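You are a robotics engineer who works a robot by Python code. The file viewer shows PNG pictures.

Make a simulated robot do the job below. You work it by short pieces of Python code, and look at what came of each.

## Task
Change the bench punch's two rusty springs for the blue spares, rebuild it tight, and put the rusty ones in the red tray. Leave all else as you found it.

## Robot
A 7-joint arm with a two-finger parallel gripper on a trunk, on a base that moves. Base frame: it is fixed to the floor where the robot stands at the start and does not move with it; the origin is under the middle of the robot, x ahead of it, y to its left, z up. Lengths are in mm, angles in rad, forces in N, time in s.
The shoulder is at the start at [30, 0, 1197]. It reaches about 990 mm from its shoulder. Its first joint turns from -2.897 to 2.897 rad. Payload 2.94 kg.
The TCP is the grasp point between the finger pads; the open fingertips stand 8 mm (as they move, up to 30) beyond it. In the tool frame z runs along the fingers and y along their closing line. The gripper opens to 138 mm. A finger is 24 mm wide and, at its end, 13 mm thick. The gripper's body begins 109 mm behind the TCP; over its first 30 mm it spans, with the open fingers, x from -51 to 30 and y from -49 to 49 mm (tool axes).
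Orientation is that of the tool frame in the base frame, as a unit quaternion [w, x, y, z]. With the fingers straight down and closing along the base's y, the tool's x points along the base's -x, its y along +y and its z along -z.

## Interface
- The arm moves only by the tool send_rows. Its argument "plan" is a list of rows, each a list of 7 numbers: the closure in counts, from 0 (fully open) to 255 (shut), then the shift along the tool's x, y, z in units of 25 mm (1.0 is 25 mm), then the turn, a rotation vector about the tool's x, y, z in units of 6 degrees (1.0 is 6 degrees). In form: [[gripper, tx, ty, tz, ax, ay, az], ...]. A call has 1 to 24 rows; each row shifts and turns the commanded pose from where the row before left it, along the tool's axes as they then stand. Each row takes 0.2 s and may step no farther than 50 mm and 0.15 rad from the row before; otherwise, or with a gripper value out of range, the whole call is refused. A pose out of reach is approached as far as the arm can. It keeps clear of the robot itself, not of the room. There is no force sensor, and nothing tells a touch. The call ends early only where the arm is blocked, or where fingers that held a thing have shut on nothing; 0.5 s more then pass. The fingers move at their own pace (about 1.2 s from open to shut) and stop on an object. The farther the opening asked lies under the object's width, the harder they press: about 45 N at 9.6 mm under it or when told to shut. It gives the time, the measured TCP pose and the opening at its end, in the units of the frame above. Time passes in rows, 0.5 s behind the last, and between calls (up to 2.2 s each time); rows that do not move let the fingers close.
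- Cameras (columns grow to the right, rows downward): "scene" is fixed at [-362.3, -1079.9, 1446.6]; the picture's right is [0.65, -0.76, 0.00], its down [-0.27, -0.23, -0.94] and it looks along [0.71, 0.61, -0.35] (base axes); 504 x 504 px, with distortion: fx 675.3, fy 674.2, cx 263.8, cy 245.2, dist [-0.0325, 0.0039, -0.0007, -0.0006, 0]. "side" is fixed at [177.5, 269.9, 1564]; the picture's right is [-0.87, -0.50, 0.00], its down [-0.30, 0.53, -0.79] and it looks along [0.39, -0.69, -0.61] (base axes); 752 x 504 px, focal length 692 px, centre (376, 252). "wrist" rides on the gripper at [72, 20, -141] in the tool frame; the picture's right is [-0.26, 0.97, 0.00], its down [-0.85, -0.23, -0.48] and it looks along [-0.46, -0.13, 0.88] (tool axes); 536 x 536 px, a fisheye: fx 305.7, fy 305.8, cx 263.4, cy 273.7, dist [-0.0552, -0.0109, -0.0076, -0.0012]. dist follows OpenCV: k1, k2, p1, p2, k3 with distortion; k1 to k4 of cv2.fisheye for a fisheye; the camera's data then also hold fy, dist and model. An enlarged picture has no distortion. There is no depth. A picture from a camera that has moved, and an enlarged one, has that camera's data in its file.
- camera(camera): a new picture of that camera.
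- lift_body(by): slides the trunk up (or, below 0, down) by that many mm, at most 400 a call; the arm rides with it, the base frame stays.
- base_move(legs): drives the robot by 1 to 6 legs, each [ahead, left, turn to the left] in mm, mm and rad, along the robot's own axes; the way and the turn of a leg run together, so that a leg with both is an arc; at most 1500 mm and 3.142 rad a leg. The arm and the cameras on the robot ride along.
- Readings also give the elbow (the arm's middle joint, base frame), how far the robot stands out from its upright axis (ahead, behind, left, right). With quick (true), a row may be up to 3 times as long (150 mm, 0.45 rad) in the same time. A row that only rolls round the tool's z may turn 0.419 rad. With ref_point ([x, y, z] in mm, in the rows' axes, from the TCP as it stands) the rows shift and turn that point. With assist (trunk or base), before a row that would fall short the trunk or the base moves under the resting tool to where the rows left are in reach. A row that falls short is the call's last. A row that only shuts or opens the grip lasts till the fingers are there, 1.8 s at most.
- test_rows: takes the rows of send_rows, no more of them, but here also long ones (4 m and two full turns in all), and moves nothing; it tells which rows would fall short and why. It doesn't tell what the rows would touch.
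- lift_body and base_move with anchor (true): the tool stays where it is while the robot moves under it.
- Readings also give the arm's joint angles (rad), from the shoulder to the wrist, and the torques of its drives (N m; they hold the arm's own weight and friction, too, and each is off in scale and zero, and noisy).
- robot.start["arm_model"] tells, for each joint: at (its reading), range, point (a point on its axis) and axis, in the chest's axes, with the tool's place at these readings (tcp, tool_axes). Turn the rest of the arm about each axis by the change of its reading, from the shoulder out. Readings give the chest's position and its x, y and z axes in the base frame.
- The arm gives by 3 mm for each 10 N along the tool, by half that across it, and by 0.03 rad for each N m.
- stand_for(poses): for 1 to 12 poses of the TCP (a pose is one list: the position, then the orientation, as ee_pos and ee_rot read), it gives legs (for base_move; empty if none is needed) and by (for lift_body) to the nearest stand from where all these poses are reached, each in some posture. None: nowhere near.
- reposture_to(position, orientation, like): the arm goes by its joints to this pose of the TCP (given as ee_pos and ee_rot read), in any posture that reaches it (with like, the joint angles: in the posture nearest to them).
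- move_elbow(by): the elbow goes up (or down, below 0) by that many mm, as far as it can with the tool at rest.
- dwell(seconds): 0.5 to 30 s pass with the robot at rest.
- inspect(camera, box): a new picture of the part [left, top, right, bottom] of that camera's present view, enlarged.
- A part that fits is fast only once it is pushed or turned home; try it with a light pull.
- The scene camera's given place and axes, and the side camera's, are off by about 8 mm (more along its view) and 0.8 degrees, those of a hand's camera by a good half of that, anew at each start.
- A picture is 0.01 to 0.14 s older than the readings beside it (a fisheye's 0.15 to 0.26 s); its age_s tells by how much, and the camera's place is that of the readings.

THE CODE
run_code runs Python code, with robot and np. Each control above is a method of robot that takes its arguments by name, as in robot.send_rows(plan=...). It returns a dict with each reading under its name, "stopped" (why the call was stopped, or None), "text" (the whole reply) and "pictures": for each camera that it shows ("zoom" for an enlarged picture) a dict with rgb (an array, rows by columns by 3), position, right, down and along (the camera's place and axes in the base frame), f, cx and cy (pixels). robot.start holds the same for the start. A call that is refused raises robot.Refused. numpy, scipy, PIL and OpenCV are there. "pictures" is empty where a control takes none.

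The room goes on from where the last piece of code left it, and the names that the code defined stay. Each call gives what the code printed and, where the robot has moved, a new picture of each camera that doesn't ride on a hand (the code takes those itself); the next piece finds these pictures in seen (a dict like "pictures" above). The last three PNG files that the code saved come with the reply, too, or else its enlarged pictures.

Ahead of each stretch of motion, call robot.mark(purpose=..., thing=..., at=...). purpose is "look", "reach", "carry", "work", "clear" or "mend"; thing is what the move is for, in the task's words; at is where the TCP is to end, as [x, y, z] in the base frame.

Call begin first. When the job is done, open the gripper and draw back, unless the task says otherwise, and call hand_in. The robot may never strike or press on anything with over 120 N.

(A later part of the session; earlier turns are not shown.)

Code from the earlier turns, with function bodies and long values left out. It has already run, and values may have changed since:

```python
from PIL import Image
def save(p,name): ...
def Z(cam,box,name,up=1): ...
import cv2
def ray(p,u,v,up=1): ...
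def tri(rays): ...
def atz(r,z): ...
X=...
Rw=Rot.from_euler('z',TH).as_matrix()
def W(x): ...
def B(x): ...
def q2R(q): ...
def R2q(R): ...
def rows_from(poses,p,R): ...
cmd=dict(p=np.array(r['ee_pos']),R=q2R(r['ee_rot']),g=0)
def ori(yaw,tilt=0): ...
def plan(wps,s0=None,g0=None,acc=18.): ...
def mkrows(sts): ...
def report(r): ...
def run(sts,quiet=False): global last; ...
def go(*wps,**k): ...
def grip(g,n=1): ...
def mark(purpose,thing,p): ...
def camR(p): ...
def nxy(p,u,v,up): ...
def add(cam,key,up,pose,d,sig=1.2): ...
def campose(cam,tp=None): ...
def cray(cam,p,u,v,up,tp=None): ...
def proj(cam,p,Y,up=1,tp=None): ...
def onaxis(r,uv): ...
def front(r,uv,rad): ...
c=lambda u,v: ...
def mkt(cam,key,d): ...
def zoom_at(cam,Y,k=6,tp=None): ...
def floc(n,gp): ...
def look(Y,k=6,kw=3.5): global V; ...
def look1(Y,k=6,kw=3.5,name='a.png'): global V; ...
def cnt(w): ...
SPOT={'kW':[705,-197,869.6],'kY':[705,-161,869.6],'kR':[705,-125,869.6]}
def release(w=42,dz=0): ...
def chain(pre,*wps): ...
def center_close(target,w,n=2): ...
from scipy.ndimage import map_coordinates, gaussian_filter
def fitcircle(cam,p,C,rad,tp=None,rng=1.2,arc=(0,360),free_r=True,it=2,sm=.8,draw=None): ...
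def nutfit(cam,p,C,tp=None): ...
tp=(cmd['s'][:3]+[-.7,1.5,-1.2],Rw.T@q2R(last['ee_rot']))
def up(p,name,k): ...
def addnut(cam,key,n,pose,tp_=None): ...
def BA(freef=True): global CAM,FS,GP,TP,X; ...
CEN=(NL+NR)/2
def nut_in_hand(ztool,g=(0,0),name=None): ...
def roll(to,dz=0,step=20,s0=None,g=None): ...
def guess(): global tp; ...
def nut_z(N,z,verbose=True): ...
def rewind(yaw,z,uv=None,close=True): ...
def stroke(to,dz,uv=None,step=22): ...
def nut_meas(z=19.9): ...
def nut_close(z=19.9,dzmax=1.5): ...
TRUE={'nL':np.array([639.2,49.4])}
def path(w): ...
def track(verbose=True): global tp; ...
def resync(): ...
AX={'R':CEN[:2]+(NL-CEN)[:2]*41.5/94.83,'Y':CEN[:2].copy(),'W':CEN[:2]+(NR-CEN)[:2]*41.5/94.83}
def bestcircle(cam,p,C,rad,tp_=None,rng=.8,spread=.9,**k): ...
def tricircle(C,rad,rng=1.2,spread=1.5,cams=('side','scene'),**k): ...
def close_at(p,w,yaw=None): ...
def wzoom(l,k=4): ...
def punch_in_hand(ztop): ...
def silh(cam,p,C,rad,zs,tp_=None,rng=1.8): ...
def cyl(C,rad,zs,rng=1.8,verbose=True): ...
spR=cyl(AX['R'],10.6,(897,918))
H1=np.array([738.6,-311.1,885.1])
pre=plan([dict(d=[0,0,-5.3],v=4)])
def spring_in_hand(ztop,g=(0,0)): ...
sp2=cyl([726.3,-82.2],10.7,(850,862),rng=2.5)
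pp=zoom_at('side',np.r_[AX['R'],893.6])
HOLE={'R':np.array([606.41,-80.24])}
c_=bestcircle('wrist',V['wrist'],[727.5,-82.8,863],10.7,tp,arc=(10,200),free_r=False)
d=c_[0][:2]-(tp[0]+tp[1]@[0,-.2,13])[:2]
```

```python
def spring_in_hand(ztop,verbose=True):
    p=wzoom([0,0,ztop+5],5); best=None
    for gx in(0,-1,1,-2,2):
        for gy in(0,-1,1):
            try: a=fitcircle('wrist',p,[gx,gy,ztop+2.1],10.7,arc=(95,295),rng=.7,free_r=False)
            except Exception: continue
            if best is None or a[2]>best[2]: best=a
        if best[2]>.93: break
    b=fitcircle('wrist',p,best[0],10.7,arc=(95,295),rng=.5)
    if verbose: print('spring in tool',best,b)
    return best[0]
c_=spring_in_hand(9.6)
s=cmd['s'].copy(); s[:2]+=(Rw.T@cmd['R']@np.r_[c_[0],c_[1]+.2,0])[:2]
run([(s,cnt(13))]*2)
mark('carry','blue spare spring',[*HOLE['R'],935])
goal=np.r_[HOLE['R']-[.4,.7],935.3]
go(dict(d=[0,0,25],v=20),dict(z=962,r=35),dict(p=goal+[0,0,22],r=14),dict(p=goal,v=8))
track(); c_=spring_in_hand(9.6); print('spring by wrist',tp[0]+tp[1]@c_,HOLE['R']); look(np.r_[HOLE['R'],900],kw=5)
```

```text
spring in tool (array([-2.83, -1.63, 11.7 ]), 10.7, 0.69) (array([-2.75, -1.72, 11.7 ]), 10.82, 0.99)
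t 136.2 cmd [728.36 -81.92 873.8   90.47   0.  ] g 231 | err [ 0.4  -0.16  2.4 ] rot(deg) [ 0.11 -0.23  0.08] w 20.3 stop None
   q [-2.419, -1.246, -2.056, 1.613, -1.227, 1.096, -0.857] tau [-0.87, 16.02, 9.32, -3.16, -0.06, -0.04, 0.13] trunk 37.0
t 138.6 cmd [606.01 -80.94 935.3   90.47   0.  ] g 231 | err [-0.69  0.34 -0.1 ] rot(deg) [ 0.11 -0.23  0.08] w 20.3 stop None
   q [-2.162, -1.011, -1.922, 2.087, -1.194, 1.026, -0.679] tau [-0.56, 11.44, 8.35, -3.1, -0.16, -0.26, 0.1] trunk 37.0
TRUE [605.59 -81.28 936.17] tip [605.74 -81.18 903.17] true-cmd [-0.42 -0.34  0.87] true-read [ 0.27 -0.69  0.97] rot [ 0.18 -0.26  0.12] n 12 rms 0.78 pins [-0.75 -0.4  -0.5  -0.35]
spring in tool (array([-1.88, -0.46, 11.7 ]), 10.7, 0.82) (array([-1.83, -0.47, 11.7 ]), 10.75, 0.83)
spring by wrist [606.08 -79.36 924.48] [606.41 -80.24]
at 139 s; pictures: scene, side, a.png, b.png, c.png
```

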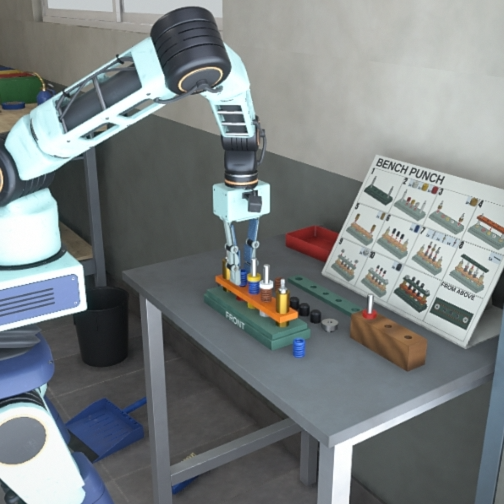

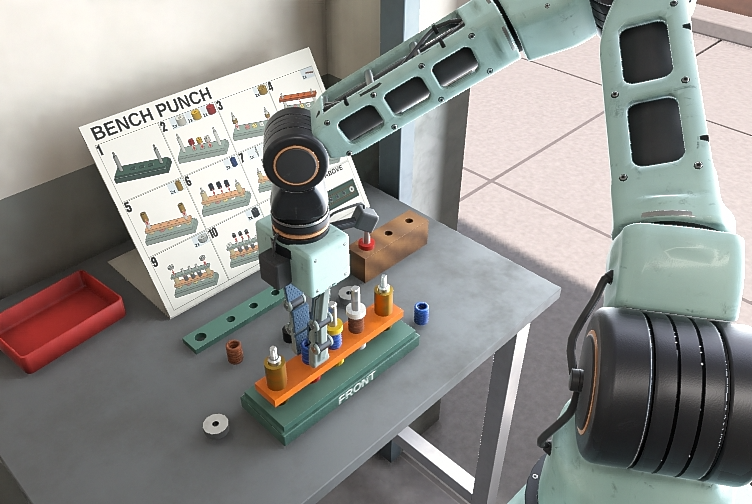

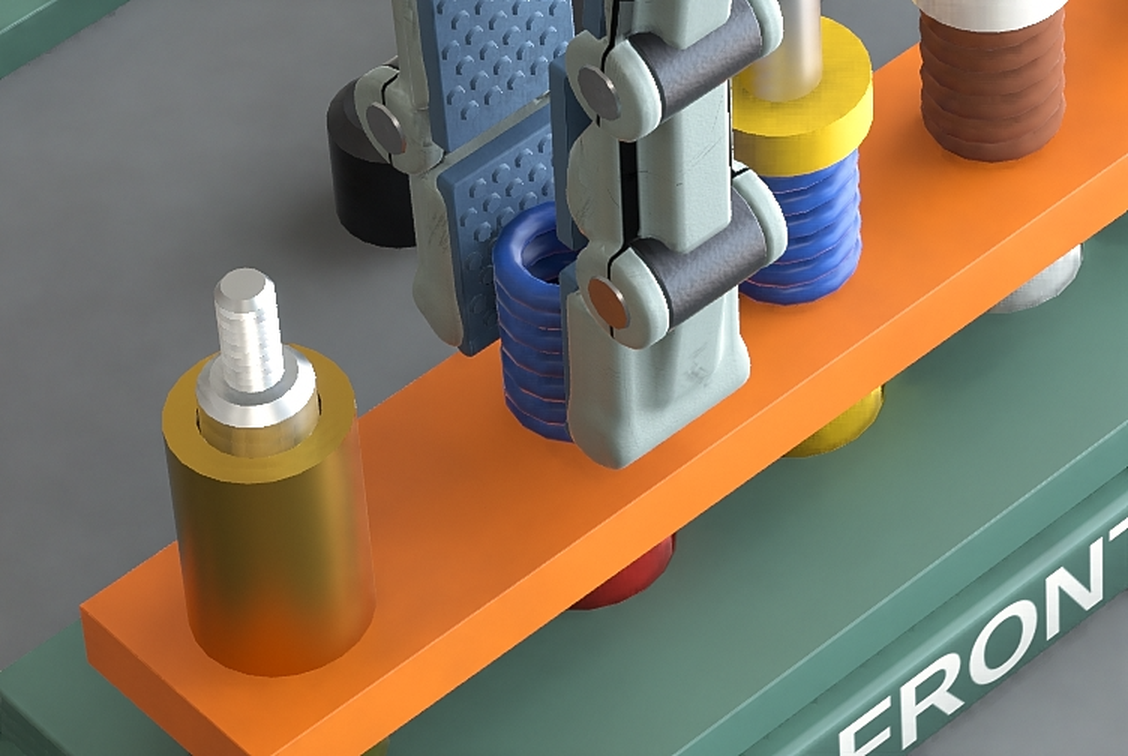

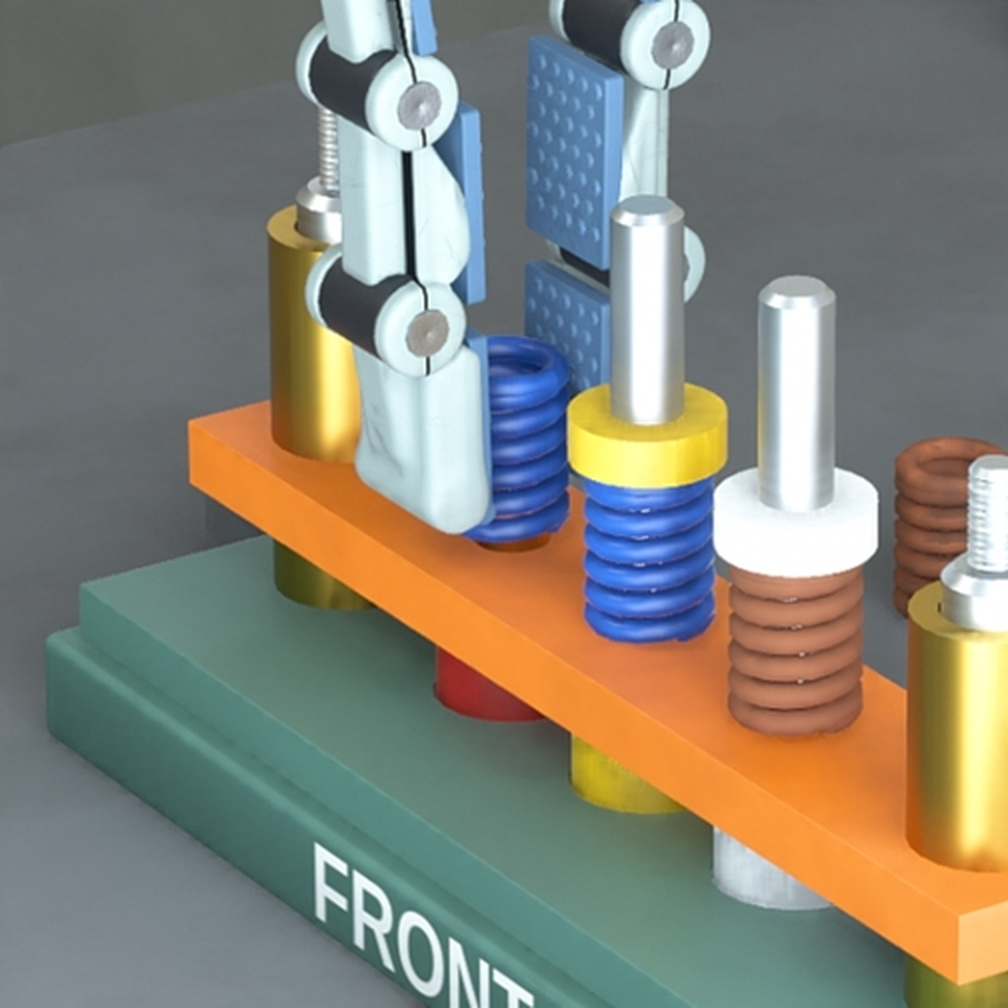

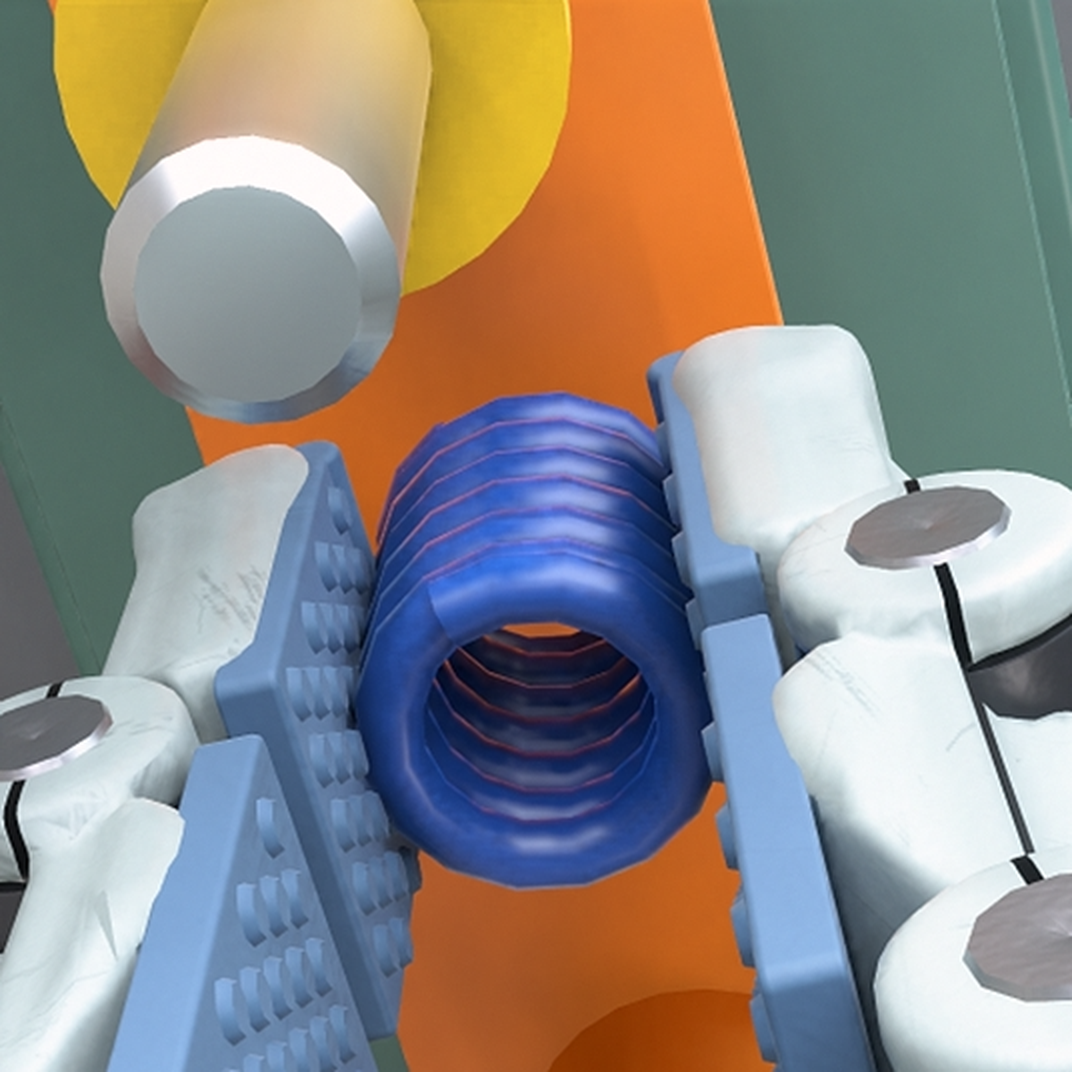

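```python
def edge1(cam,C,rad,zs,sg,rng=2.5,col=None,p=None):
    p=zoom_at(cam,np.r_[C[:2],np.mean(zs)]) if p is None else p
    o,_=campose(cam); d=np.array(C[:2])-o[:2]; d/=np.linalg.norm(d); n=np.array([-d[1],d[0]])   # n: to the picture's left
    im=gaussian_filter(p['rgb'].astype(float),(.6,.6,0)); dr=np.linspace(-rng,rng,int(rng*40)+1); acc=0
    for z in np.linspace(*zs,40):
        Y=np.c_[np.array(C[:2])+np.outer(sg*rad+dr,n),np.full(len(dr),z)]; uv=proj(cam,p,Y,1)
        pr=np.array([map_coordinates(im[...,ch],[uv[:,1],uv[:,0]],order=1,mode='nearest') for ch in range(3)]).T
        acc=acc+np.linalg.norm(np.gradient(pr,axis=0),axis=1)
    return n,dr[gaussian_filter(acc,3).argmax()]
def cyl1(C,rad,zs1,zs2=None,rng=2.5):
    a=edge1('side',C,rad,zs1,1,rng); b=edge1('scene',C,rad,zs2 or zs1,-1,rng)
    d=np.linalg.solve([a[0],b[0]],[a[1],b[1]]); print('one-sided offset',d,'lat',round(a[1],2),round(b[1],2)); return d
cyl1(HOLE['R'],10.65,(900,914),(899,907))
cyl1(HOLE['R'],10.65,(914,924),(921,925))
print(bestcircle('scene',V['scene'],[*HOLE['R'],924.4],10.7,arc=(-60,100),free_r=False))
print(cyl(TRUE['rR'],10.65,(845,862)))
print(cyl(X['sp1'],10.65,(840,862)),X['sp1'])
```

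```text
one-sided offset [-1.44 -0.41] lat -1.2 1.0
one-sided offset [ 0.04 -1.35] lat -1.05 -0.75
(array([607.34, -80.68, 924.4 ]), 10.7, 0.39)
cyl (845, 862) [725.28 -41.55] lat [-1.8  -0.15] r [10.65 10.4 ]
[725.28 -41.55]
cyl (840, 862) [ 595.51 -285.82] lat [-0.5   0.13] r [10.7  10.68]
[ 595.51 -285.82] [ 595.91 -285.51  865.02]
at 139 s; pictures: 406_zoom.png, 407_zoom.png, 408_zoom.png
```

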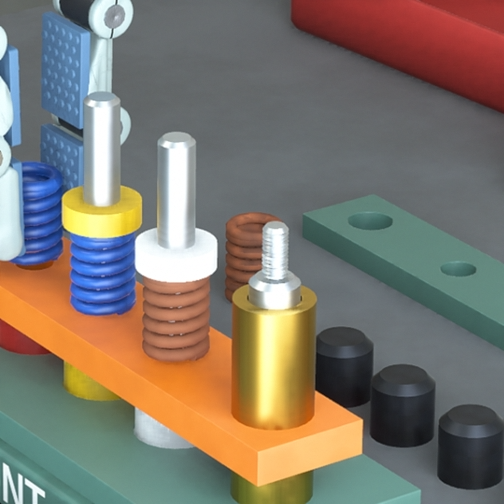

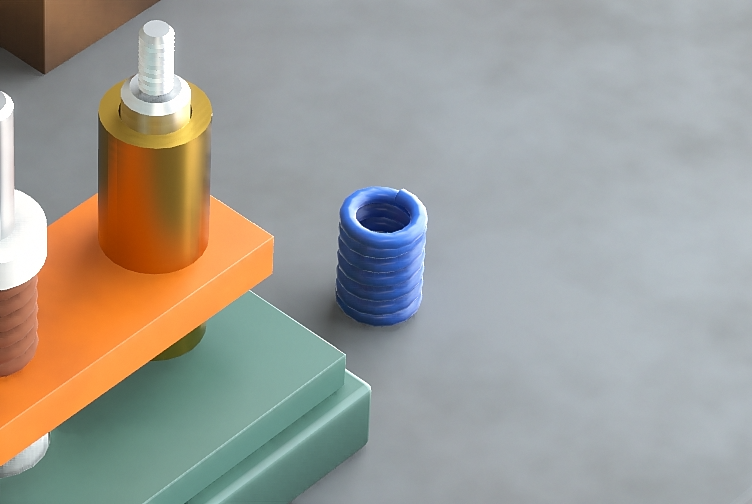

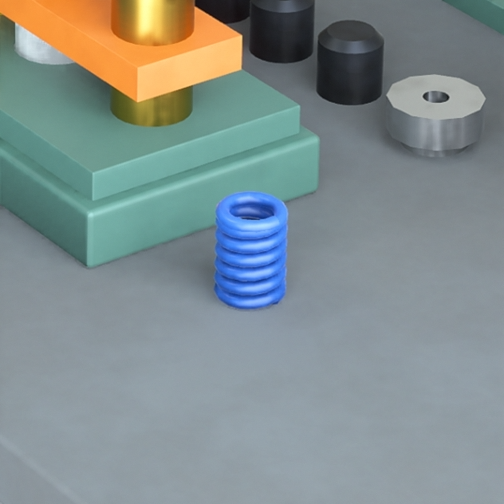

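```python
def overlay(cam,p,circs,tp_=None,k=2,name='a.png',crop=None):
    im=cv2.resize(p['rgb'],None,fx=k,fy=k,interpolation=cv2.INTER_CUBIC); a=np.linspace(0,2*np.pi,60)
    for C,rad,col in circs:
        uv=proj(cam,p,np.array(C)+rad*np.c_[np.cos(a),np.sin(a),0*a],k,tp_)
        for q in uv: cv2.circle(im,tuple(int(round(x)) for x in q),1,col,-1)
    if crop:
        c0=proj(cam,p,np.mean([c[0] for c in circs],0),k,tp_)[0].astype(int); im=im[max(c0[1]-crop,0):c0[1]+crop,max(c0[0]-crop,0):c0[0]+crop]
    Image.fromarray(im).save(name)
G_=(0,255,0);Y_=(255,255,0)
cs=[([*HOLE['R'],924.6],10.7,G_),([*HOLE['R'],899],10.7,G_),([*HOLE['R'],893.6],6.53,Y_)]
overlay('side',V['side'],cs,k=4,name='a.png',crop=450);overlay('scene',V['scene'],cs,k=6,name='b.png',crop=450);overlay('wrist',V['wrist'],cs+[([*HOLE['R'],924.6],6.4,G_),([606.44,-122,967.8],4.47,Y_)],tp,name='c.png')
print(bestcircle('side',zoom_at('side',np.array([606.4,-122,967.8])),[606.4,-122,967.8],4.47),bestcircle('scene',V['scene'],[606.4,-122,967.8],4.47),bestcircle('wrist',V['wrist'],[606.4,-122,967.8],4.47,tp))
```

```text
(array([ 606.43, -121.94,  967.8 ]), 4.46, 0.71) (array([ 606.43, -122.22,  967.8 ]), 4.52, 0.58) (array([ 606.78, -122.24,  967.8 ]), 4.44, 1.0)
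at 139 s; pictures: a.png, b.png, c.png
```

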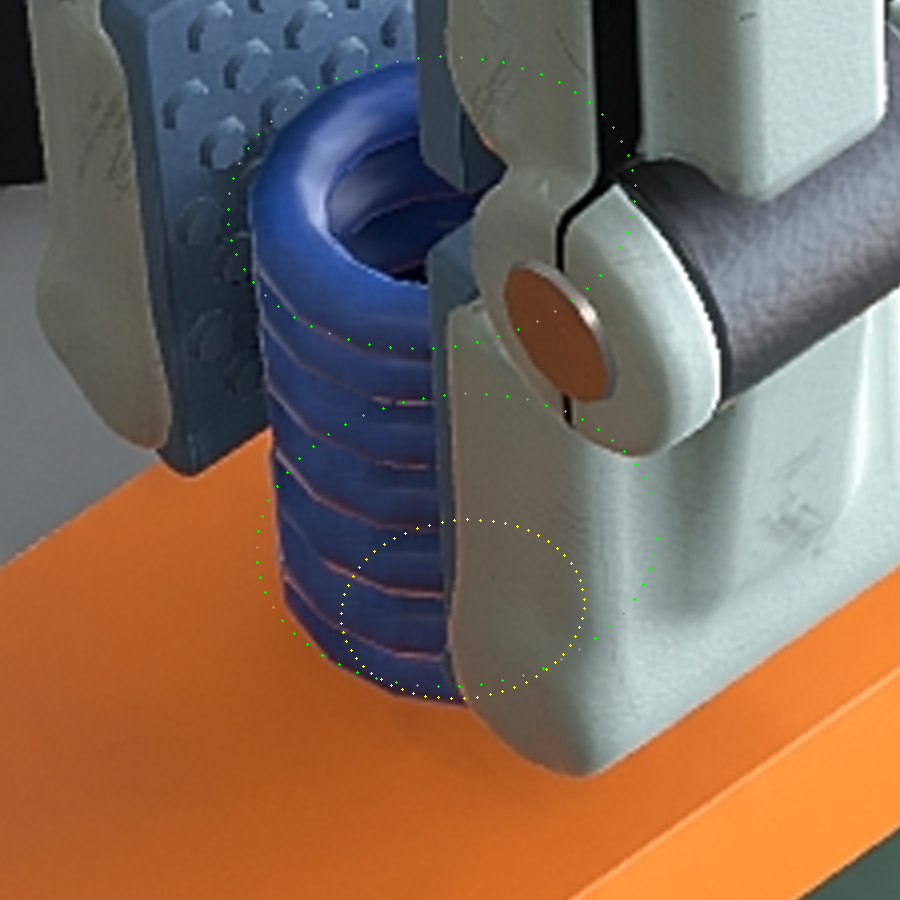

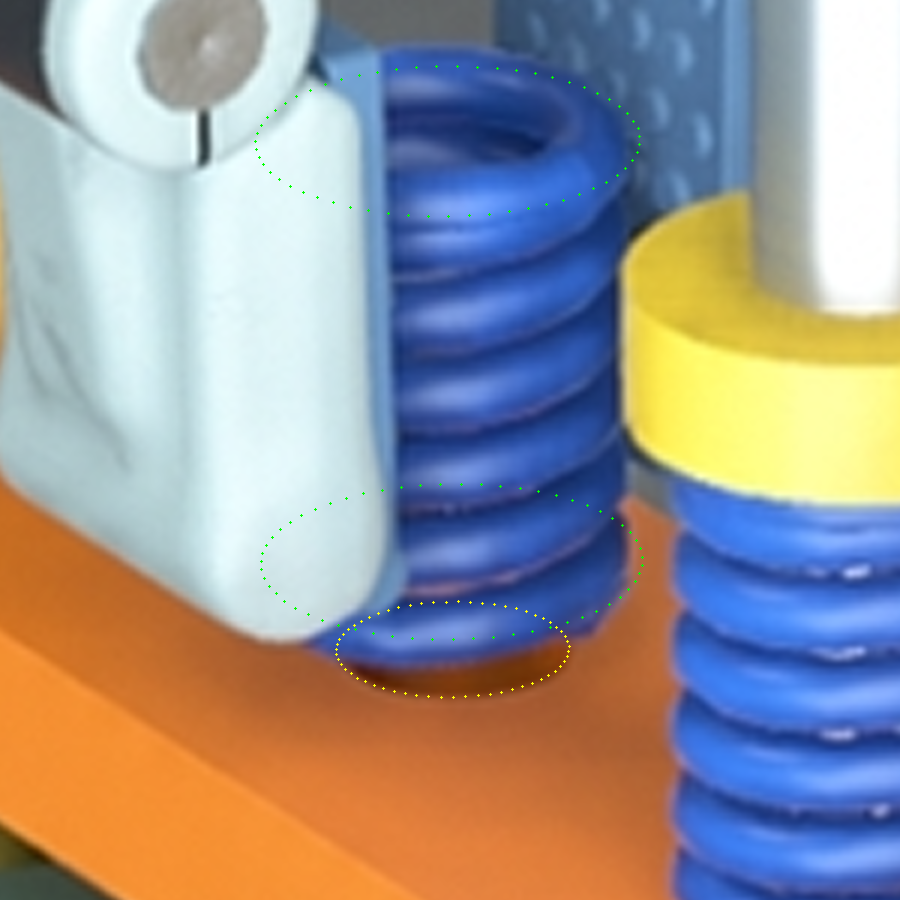

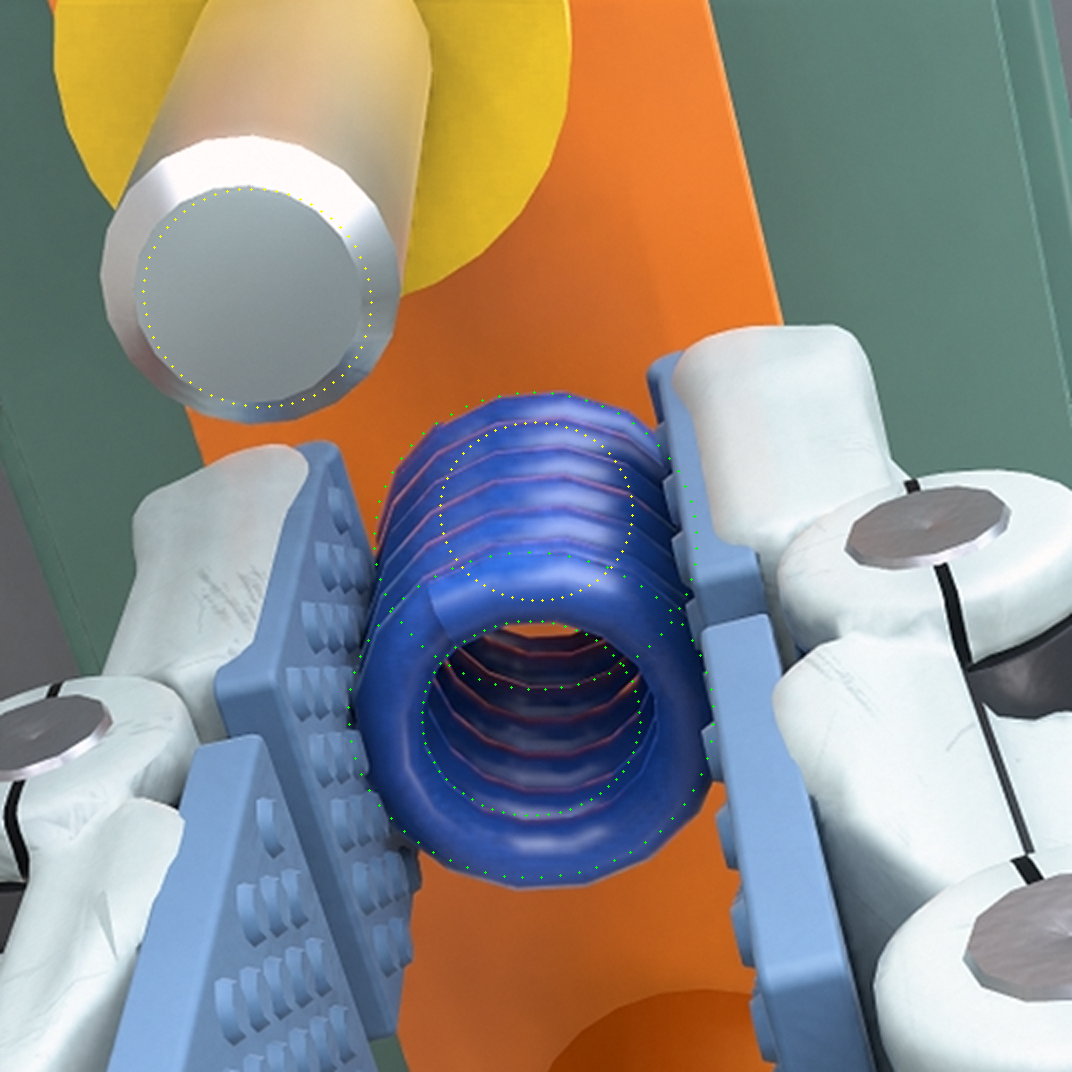

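```python
mark('carry','blue spare spring',cmd['s'][:3]+[.9,.3,-3.1])
go(dict(d=[.9,.3,-3.1],v=2)); track(); cyl1(HOLE['R'],10.55,(898,912),(896,900))
mark('reach','red punch',[*H1[:2],933])
run(chain(release(32),dict(z=965,v=25),dict(z=1030,r=30),dict(p=[680,-190,1030],r=60),dict(p=[739.6,-311.6,992],r=20),dict(z=950,v=30),dict(z=933,v=12)))
track(); print('spring off',cyl(HOLE['R'],10.65,(897,918))-HOLE['R']); print(bestcircle('side',zoom_at('side',np.r_[HOLE['R'],921]),[*HOLE['R'],921.1],6.6))
a,b=punch_in_hand(3.6); look1(H1+[0,0,25],kw=5,name='b.png'); look1(np.r_[HOLE['R'],915])
```

```text
t 139.2 cmd [606.91 -80.64 932.2   90.47   0.  ] g 231 | err [0.09 1.12 1.2 ] rot(deg) [ 0.11 -0.23  0.08] w 20.3 stop None
   q [-2.171, -1.018, -1.929, 2.084, -1.199, 1.025, -0.675] tau [-0.06, 11.76, 8.02, -2.33, 0.04, -0.21, 0.06] trunk 37.0
TRUE [606.93 -80.39 932.81] tip [607.07 -80.27 899.81] true-cmd [0.02 0.25 0.61] true-read [-0.06 -0.87 -0.59] rot [ 0.21 -0.24  0.14] n 12 rms 0.84 pins [-0.71 -0.36 -0.56 -0.31]
one-sided offset [ 1.55 -0.73] lat 0.35 -1.7
t 142.7 cmd [ 739.6  -311.6   933.     90.47    0.  ] g 196 | err [0.3 0.9 1.1] rot(deg) [ 0.02 -0.16  0.08] w 31.5 stop None
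   q [-2.126, -1.267, -1.972, 1.314, -1.159, 1.279, -1.405] tau [-0.6, 18.07, 8.74, -3.5, -0.19, -0.22, 0.04] trunk 37.0
TRUE [ 739.4  -311.69  932.79] tip [ 739.59 -311.62  899.79] true-cmd [-0.2  -0.09 -0.21] true-read [-0.5  -0.99 -1.31] rot [ 0.13 -0.33  0.02] n 10 rms 0.72 pins [ 0.11  0.41 -0.18  0.51]
cyl (897, 918) [605.96 -79.68] lat [0.18 0.68] r [10.72 10.32]
spring off [-0.45  0.56]
(array([607.12, -80.41, 921.1 ]), 6.68, 0.74)
top (array([ 0.17, -0.01,  3.6 ]), 4.45, 0.99) collar (array([-0.19, -0.16, 39.9 ]), 13.2, 0.92)
at 143 s; pictures: scene, side, b.png, a.png
```

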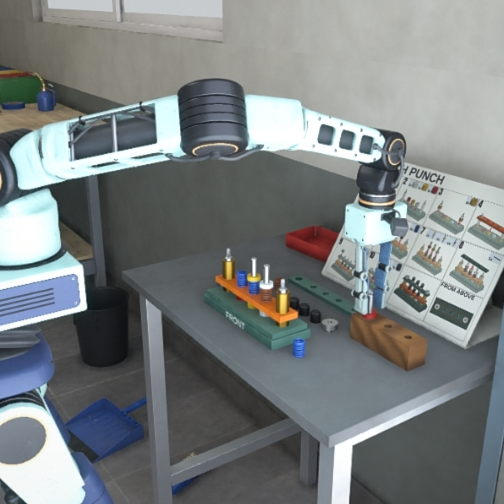

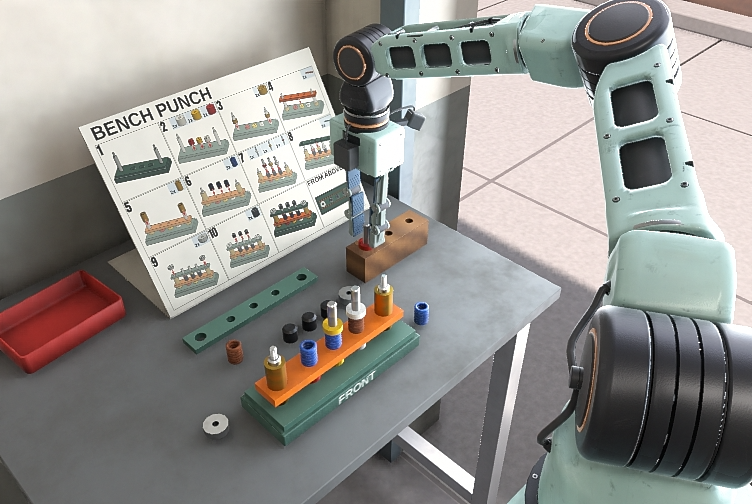

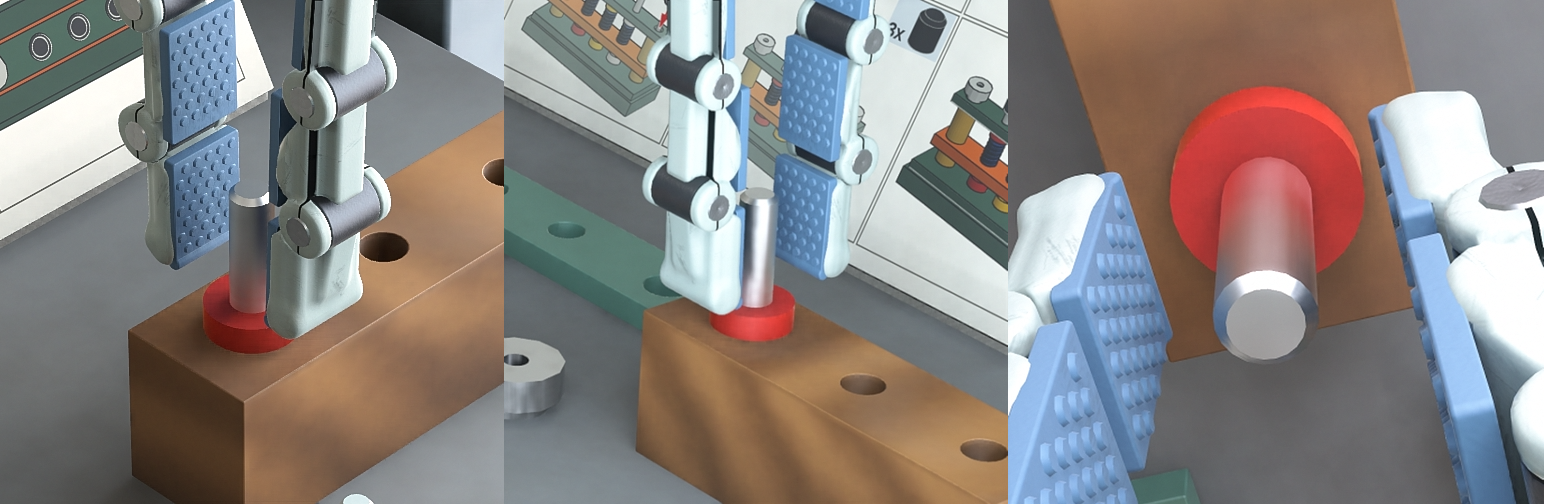

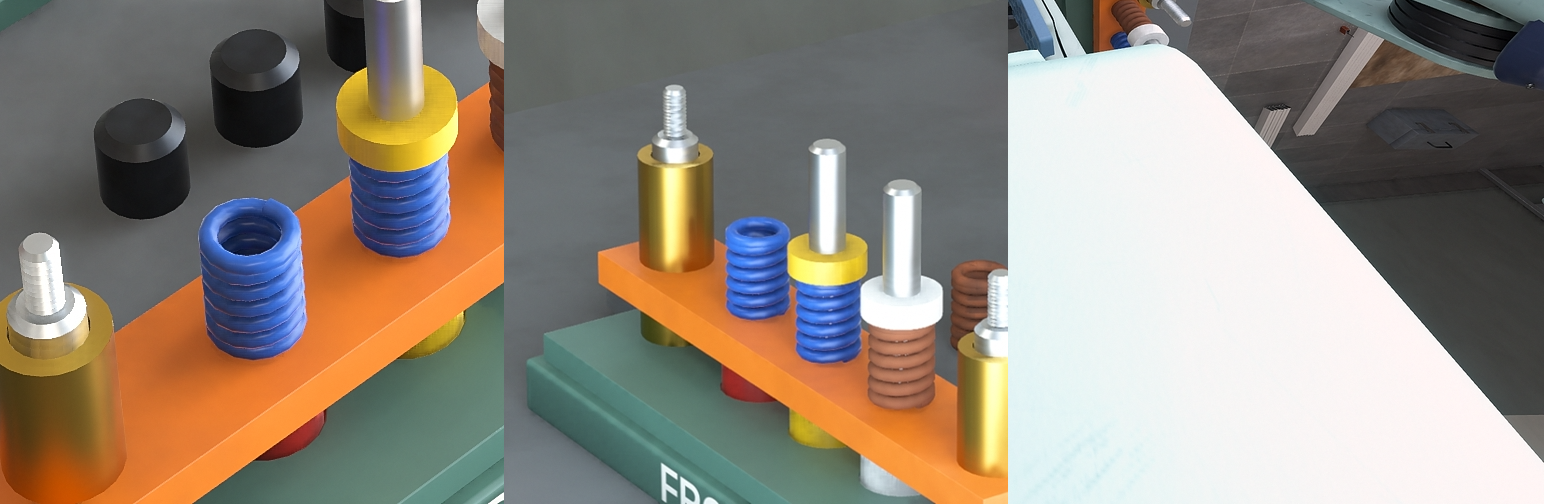

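```python
grip(cnt(3))
goal=np.r_[HOLE['R']+[.3,0],1017.5]
mark('carry','red punch',goal)
go(dict(d=[-.4,0,50],v=14),dict(z=1010,r=20),dict(p=[695,-110,1042],r=55),dict(p=goal+[0,0,22],r=14),dict(p=goal,v=8))
track(); c_=cyl(tp[0]+tp[1]@[0,0,75],6,(936,948)); c2=cyl(tp[0]+tp[1]@[0,0,55],6,(955,963)); print('off',c_-HOLE['R']); look1(np.r_[HOLE['R'],935],kw=5)
```

```text
t 143.4 cmd [ 739.6  -311.6   933.     90.47    0.  ] g 249 | err [0.23 0.78 0.9 ] rot(deg) [ 0.02 -0.16  0.08] w 12.2 stop None
   q [-2.126, -1.267, -1.972, 1.316, -1.159, 1.278, -1.405] tau [-0.65, 18.19, 9.33, -3.65, -0.09, -0.18, -0.02] trunk 37.0
t 146.8 cmd [ 606.71  -80.24 1017.5    90.47    0.  ] g 249 | err [-1.26  0.71  0.3 ] rot(deg) [ 0.02 -0.16  0.08] w 12.2 stop None
   q [-2.075, -0.906, -1.74, 2.051, -1.014, 1.154, -0.775] tau [-0.73, 10.73, 8.85, -4.47, -0.1, -0.21, 0.17] trunk 37.0
TRUE [ 605.84  -80.21 1017.28] tip [605.94 -80.16 984.28] true-cmd [-0.87  0.03 -0.22] true-read [ 0.4  -0.69 -0.52] rot [ 0.1  -0.16  0.11] n 14 rms 0.62 pins [-0.97 -1.69 -1.03 -1.77]
cyl (936, 948) [605.48 -79.74] lat [-0.07  0.68] r [6.03 6.03]
cyl (955, 963) [605.45 -79.73] lat [-0.02  0.68] r [6.08 5.88]
off [-0.93  0.5 ]
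at 147 s; pictures: scene, side, a.png
```

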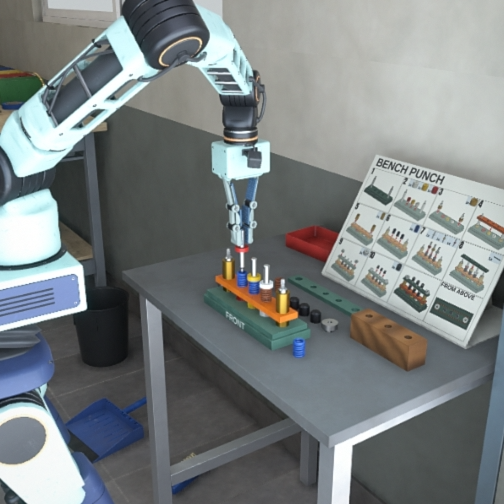

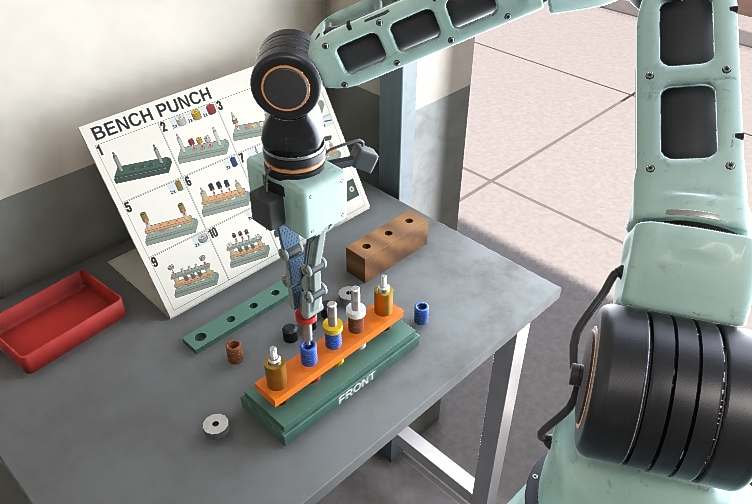

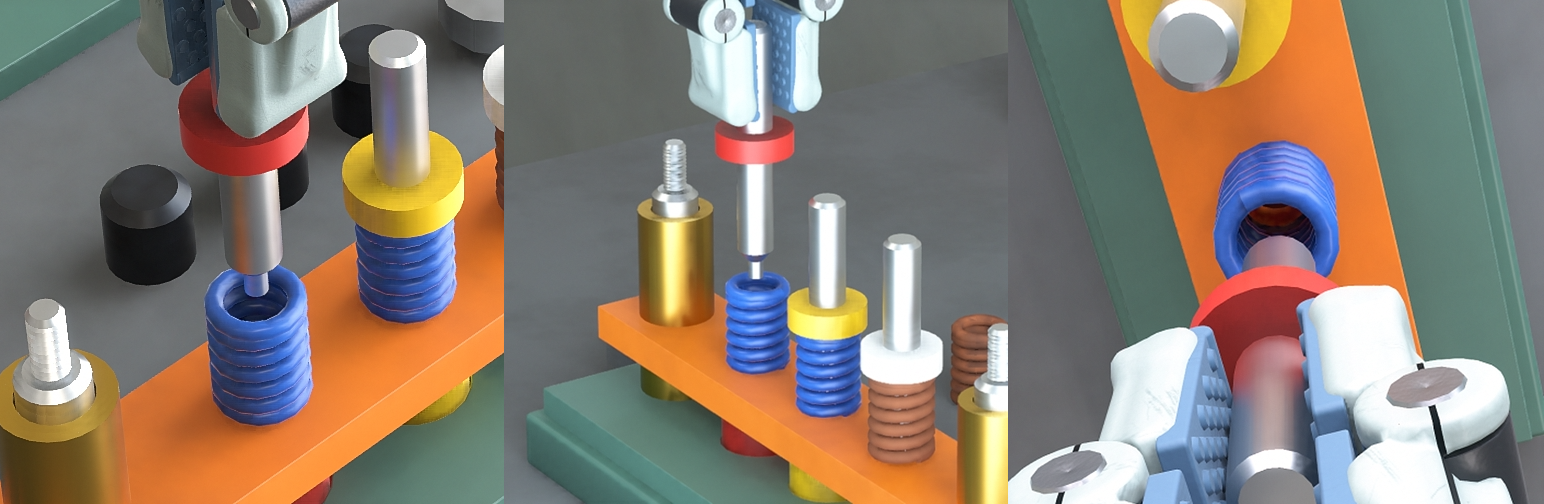

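```python
mark('carry','red punch',[*HOLE['R'],971])
go(dict(d=[.8,-.5,-5],v=4),dict(d=[0,0,-9],v=5),dict(z=981,v=8))
track(); c_=cyl(HOLE['R'],6,(926,929)); c2=cyl(HOLE['R'],13.2,(934,940)); print('off',c_-HOLE['R'],c2-HOLE['R']); punch_in_hand(3.4); look1(np.r_[HOLE['R'],925],kw=5)
```

```text
t 148.6 cmd [607.51 -80.74 981.    90.47   0.  ] g 249 | err [-0.96  0.58  1.4 ] rot(deg) [ 0.11 -0.23  0.24] w 12.2 stop None
   q [-2.117, -0.949, -1.822, 2.07, -1.089, 1.093, -0.737] tau [-0.29, 11.07, 8.9, -3.93, -0.17, -0.2, 0.1] trunk 37.0
TRUE [607.22 -80.64 981.35] tip [607.35 -80.57 948.35] true-cmd [-0.29  0.1   0.35] true-read [ 0.67 -0.48 -1.05] rot [ 0.12 -0.23  0.19] n 14 rms 0.81 pins [-0.93 -1.4  -1.11 -1.48]
cyl (926, 929) [606.41 -80.71] lat [-0.37 -0.25] r [6.03 6.1 ]
cyl (934, 940) [606.97 -80.29] lat [ 0.3 -0.5] r [13.05 12.95]
off [-0.   -0.47] [ 0.56 -0.05]
top (array([-1.45, -0.3 ,  3.4 ]), 4.53, 0.94) collar (array([ 1.25,  0.57, 39.7 ]), 13.2, 0.89)
at 149 s; pictures: scene, side, a.png
```

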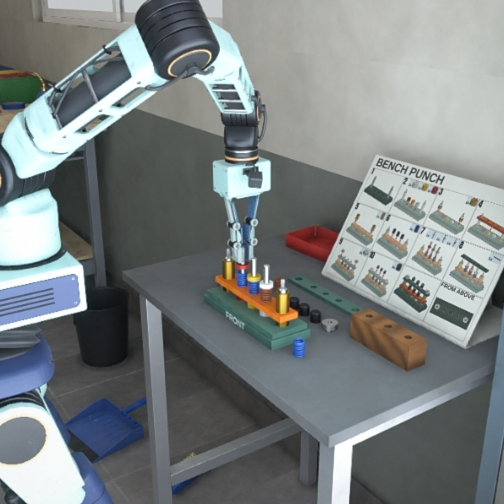

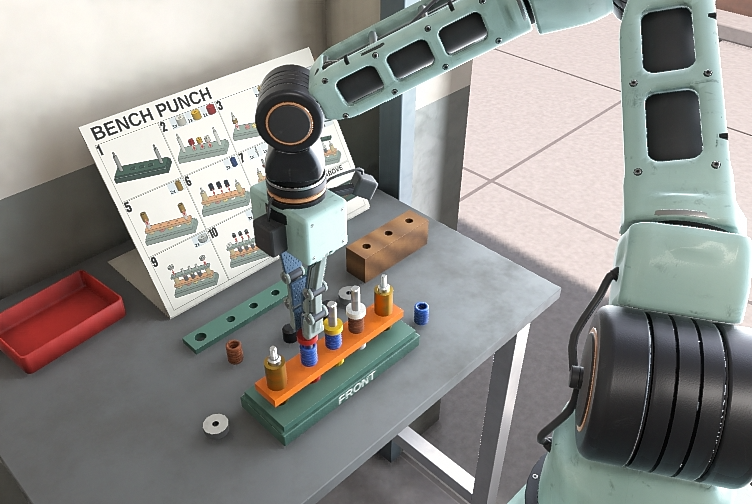

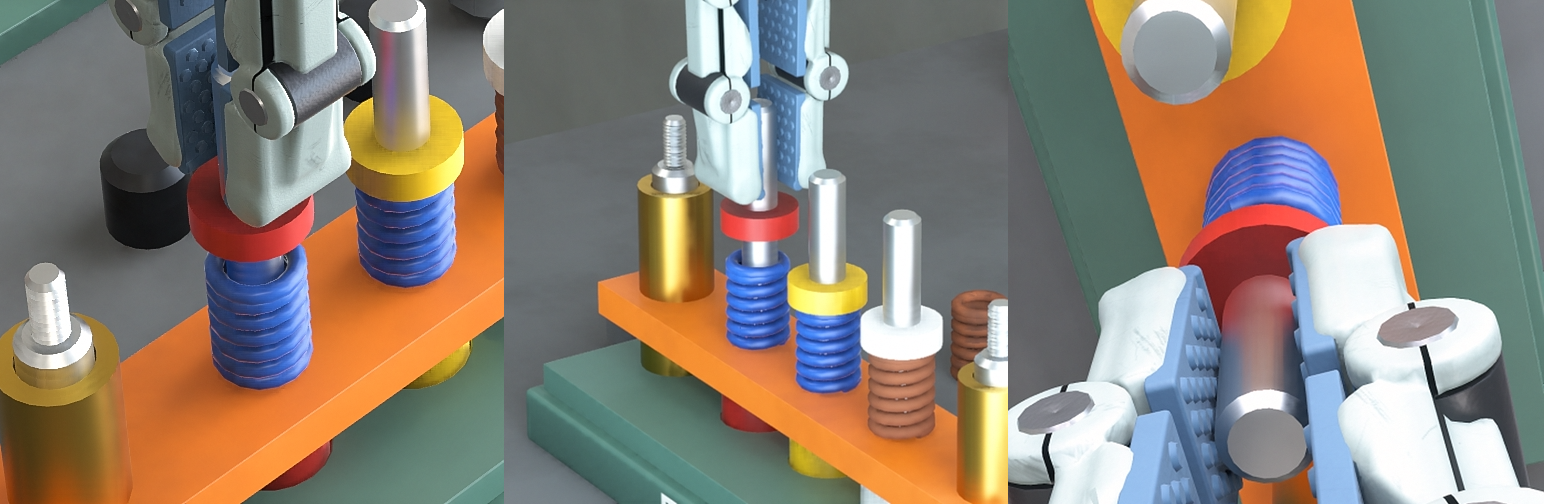

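```python
go(dict(d=[-.35,.1,-3],v=3),dict(z=970.3,v=3.5)); track(); punch_in_hand(3.4)
assert tp[0][2]<972.3
HOLE['W']=np.array([607.15,-164.2])
mark('reach','white punch',[*HOLE['W'],971.5])
run(chain(release(32),dict(p=[607.9,-164.5,971.5],v=30)))
track(); punch_in_hand(3.7); look1(np.r_[CEN[:2],940],k=4.5,kw=2.5)
print(tricircle([*HOLE['R'],967.8],4.47,spread=.7,rng=.7)); print(tricircle([*HOLE['W'],967.8],4.47,spread=.7,rng=.7))
```

```text
t 149.7 cmd [607.16 -80.64 970.3   90.47   0.  ] g 249 | err [-0.51 -0.63  0.9 ] rot(deg) [ 0.02 -0.16  0.08] w 12.2 stop None
   q [-2.128, -0.96, -1.845, 2.075, -1.11, 1.077, -0.724] tau [-0.5, 11.17, 8.39, -3.57, -0.17, -0.25, 0.13] trunk 37.0
TRUE [606.58 -80.73 971.35] tip [606.69 -80.66 938.35] true-cmd [-0.58 -0.09  1.05] true-read [-0.07  0.54  0.15] rot [ 0.12 -0.2   0.11] n 14 rms 0.80 pins [-0.89 -1.2  -1.08 -1.49]
top (array([-1.45, -0.3 ,  3.4 ]), 4.53, 0.94) collar (array([ 1.24,  0.54, 39.7 ]), 13.2, 0.92)
t 151.8 cmd [ 607.9  -164.5   971.5    90.47    0.  ] g 196 | err [0.5  0.78 1.4 ] rot(deg) [ 0.11 -0.23  0.08] w 32.3 stop None
   q [-1.953, -0.984, -1.847, 2.028, -1.112, 1.101, -0.935] tau [-0.89, 11.7, 8.52, -3.46, -0.2, -0.1, 0.08] trunk 37.0
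TRUE [ 607.46 -163.93  972.13] tip [ 607.58 -163.8   939.13] true-cmd [-0.44  0.57  0.63] true-read [-0.94 -0.21 -0.77] rot [ 0.22 -0.2   0.11] n 15 rms 0.58 pins [-0.39  0.15 -0.5  -0.  ]
top (array([ 0.77, -0.41,  3.7 ]), 4.47, 0.93) collar (array([ 0.64, -0.55, 40.  ]), 13.2, 0.92)
((array([606.21, -80.36, 967.75]), [0.03, 0.03]), [(4.47, 0.83), (4.41, 0.69)])
((array([ 607.27, -163.98,  967.74]), [0.01, 0.01]), [(4.47, 0.71), (4.54, 0.75)])
at 152 s; pictures: scene, side, a.png
```

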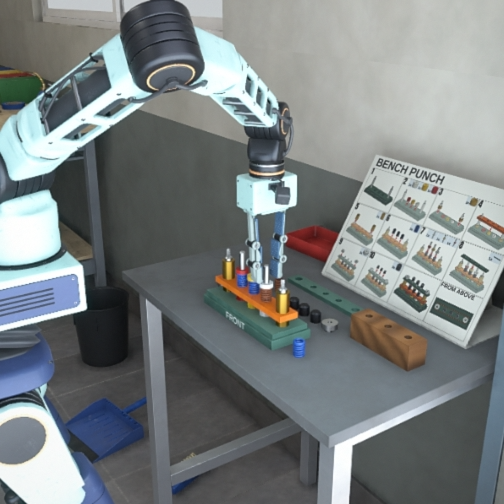

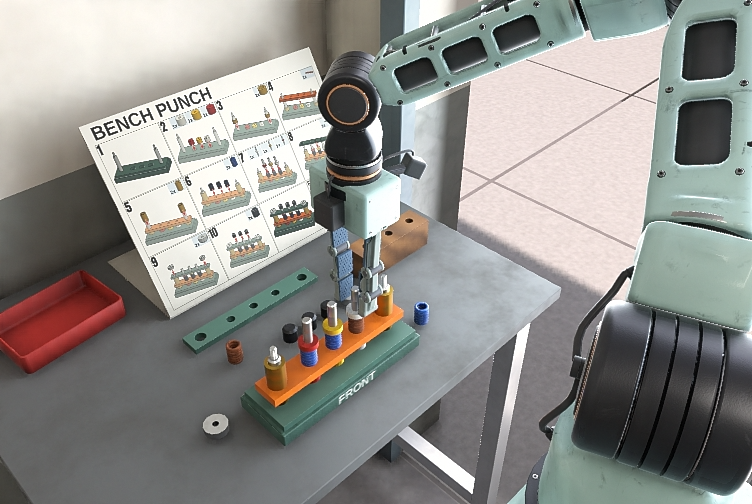

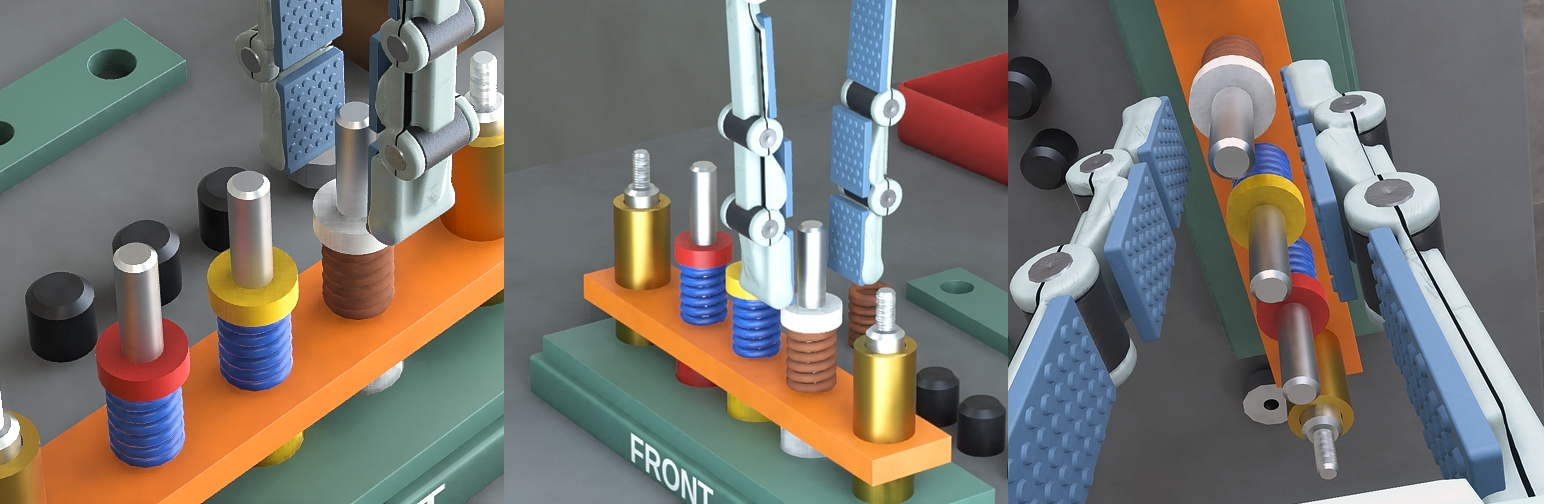

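```python
s=cmd['s'].copy(); s[:3]+=[0,-.3,-.5]; run([(s,cnt(3))]*2)
goal=np.array([739.6,-311.8,979.3])
mark('carry','white punch',goal)
go(dict(d=[.3,0,50],v=10),dict(z=1050,r=22,v=30),dict(p=[*goal[:2],1025],r=30),dict(p=goal+[0,0,10],v=30),dict(p=goal,v=6))
track(); c_=cyl(tp[0]+tp[1]@[0,0,75],6,(896,908)); print('off',c_-H1[:2]); look1(H1+[0,0,10],kw=5,name='b.png')
print(tricircle(X['h2'],6.8),X['h2'])
spW=cyl(HOLE['W'],10.65,(897,918)); look1(np.r_[HOLE['W'],915])
```

```text
t 153.0 cmd [ 607.9  -164.8   971.     90.47    0.  ] g 249 | err [0.4  1.06 1.9 ] rot(deg) [ 0.11 -0.23  0.08] w 11.8 stop None
   q [-1.955, -0.984, -1.847, 2.028, -1.112, 1.103, -0.934] tau [-0.42, 11.54, 8.5, -3.6, -0.08, -0.21, 0.1] trunk 37.0
t 156.5 cmd [ 739.6  -311.8   979.3    90.47    0.  ] g 249 | err [-0.56  0.45  1.  ] rot(deg) [ 0.11 -0.23  0.08] w 11.8 stop None
   q [-2.117, -1.201, -1.932, 1.302, -1.107, 1.344, -1.426] tau [-0.27, 19.29, 9.47, -4.23, -0.06, -0.09, 0.11] trunk 37.0
TRUE [ 738.65 -312.03  979.37] tip [ 738.8  -311.94  946.37] true-cmd [-0.95 -0.23  0.07] true-read [-0.39 -0.68 -0.93] rot [ 0.17 -0.26  0.21] n 12 rms 1.01 pins [ 0.23 -0.67 -0.55 -1.31]
cyl (896, 908) [ 738.41 -312.05] lat [-0.57  0.25] r [5.78 6.  ]
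off [-0.19 -0.95]
((array([ 738.88, -361.03,  885.17]), [0.03, 0.03]), [(6.84, 0.99), (6.79, 0.88)]) [ 738.98 -360.78  885.21]
cyl (897, 918) [ 607.25 -164.19] lat [ 0.07 -0.07] r [10.78 10.62]
at 156 s; pictures: scene, side, b.png, a.png
```

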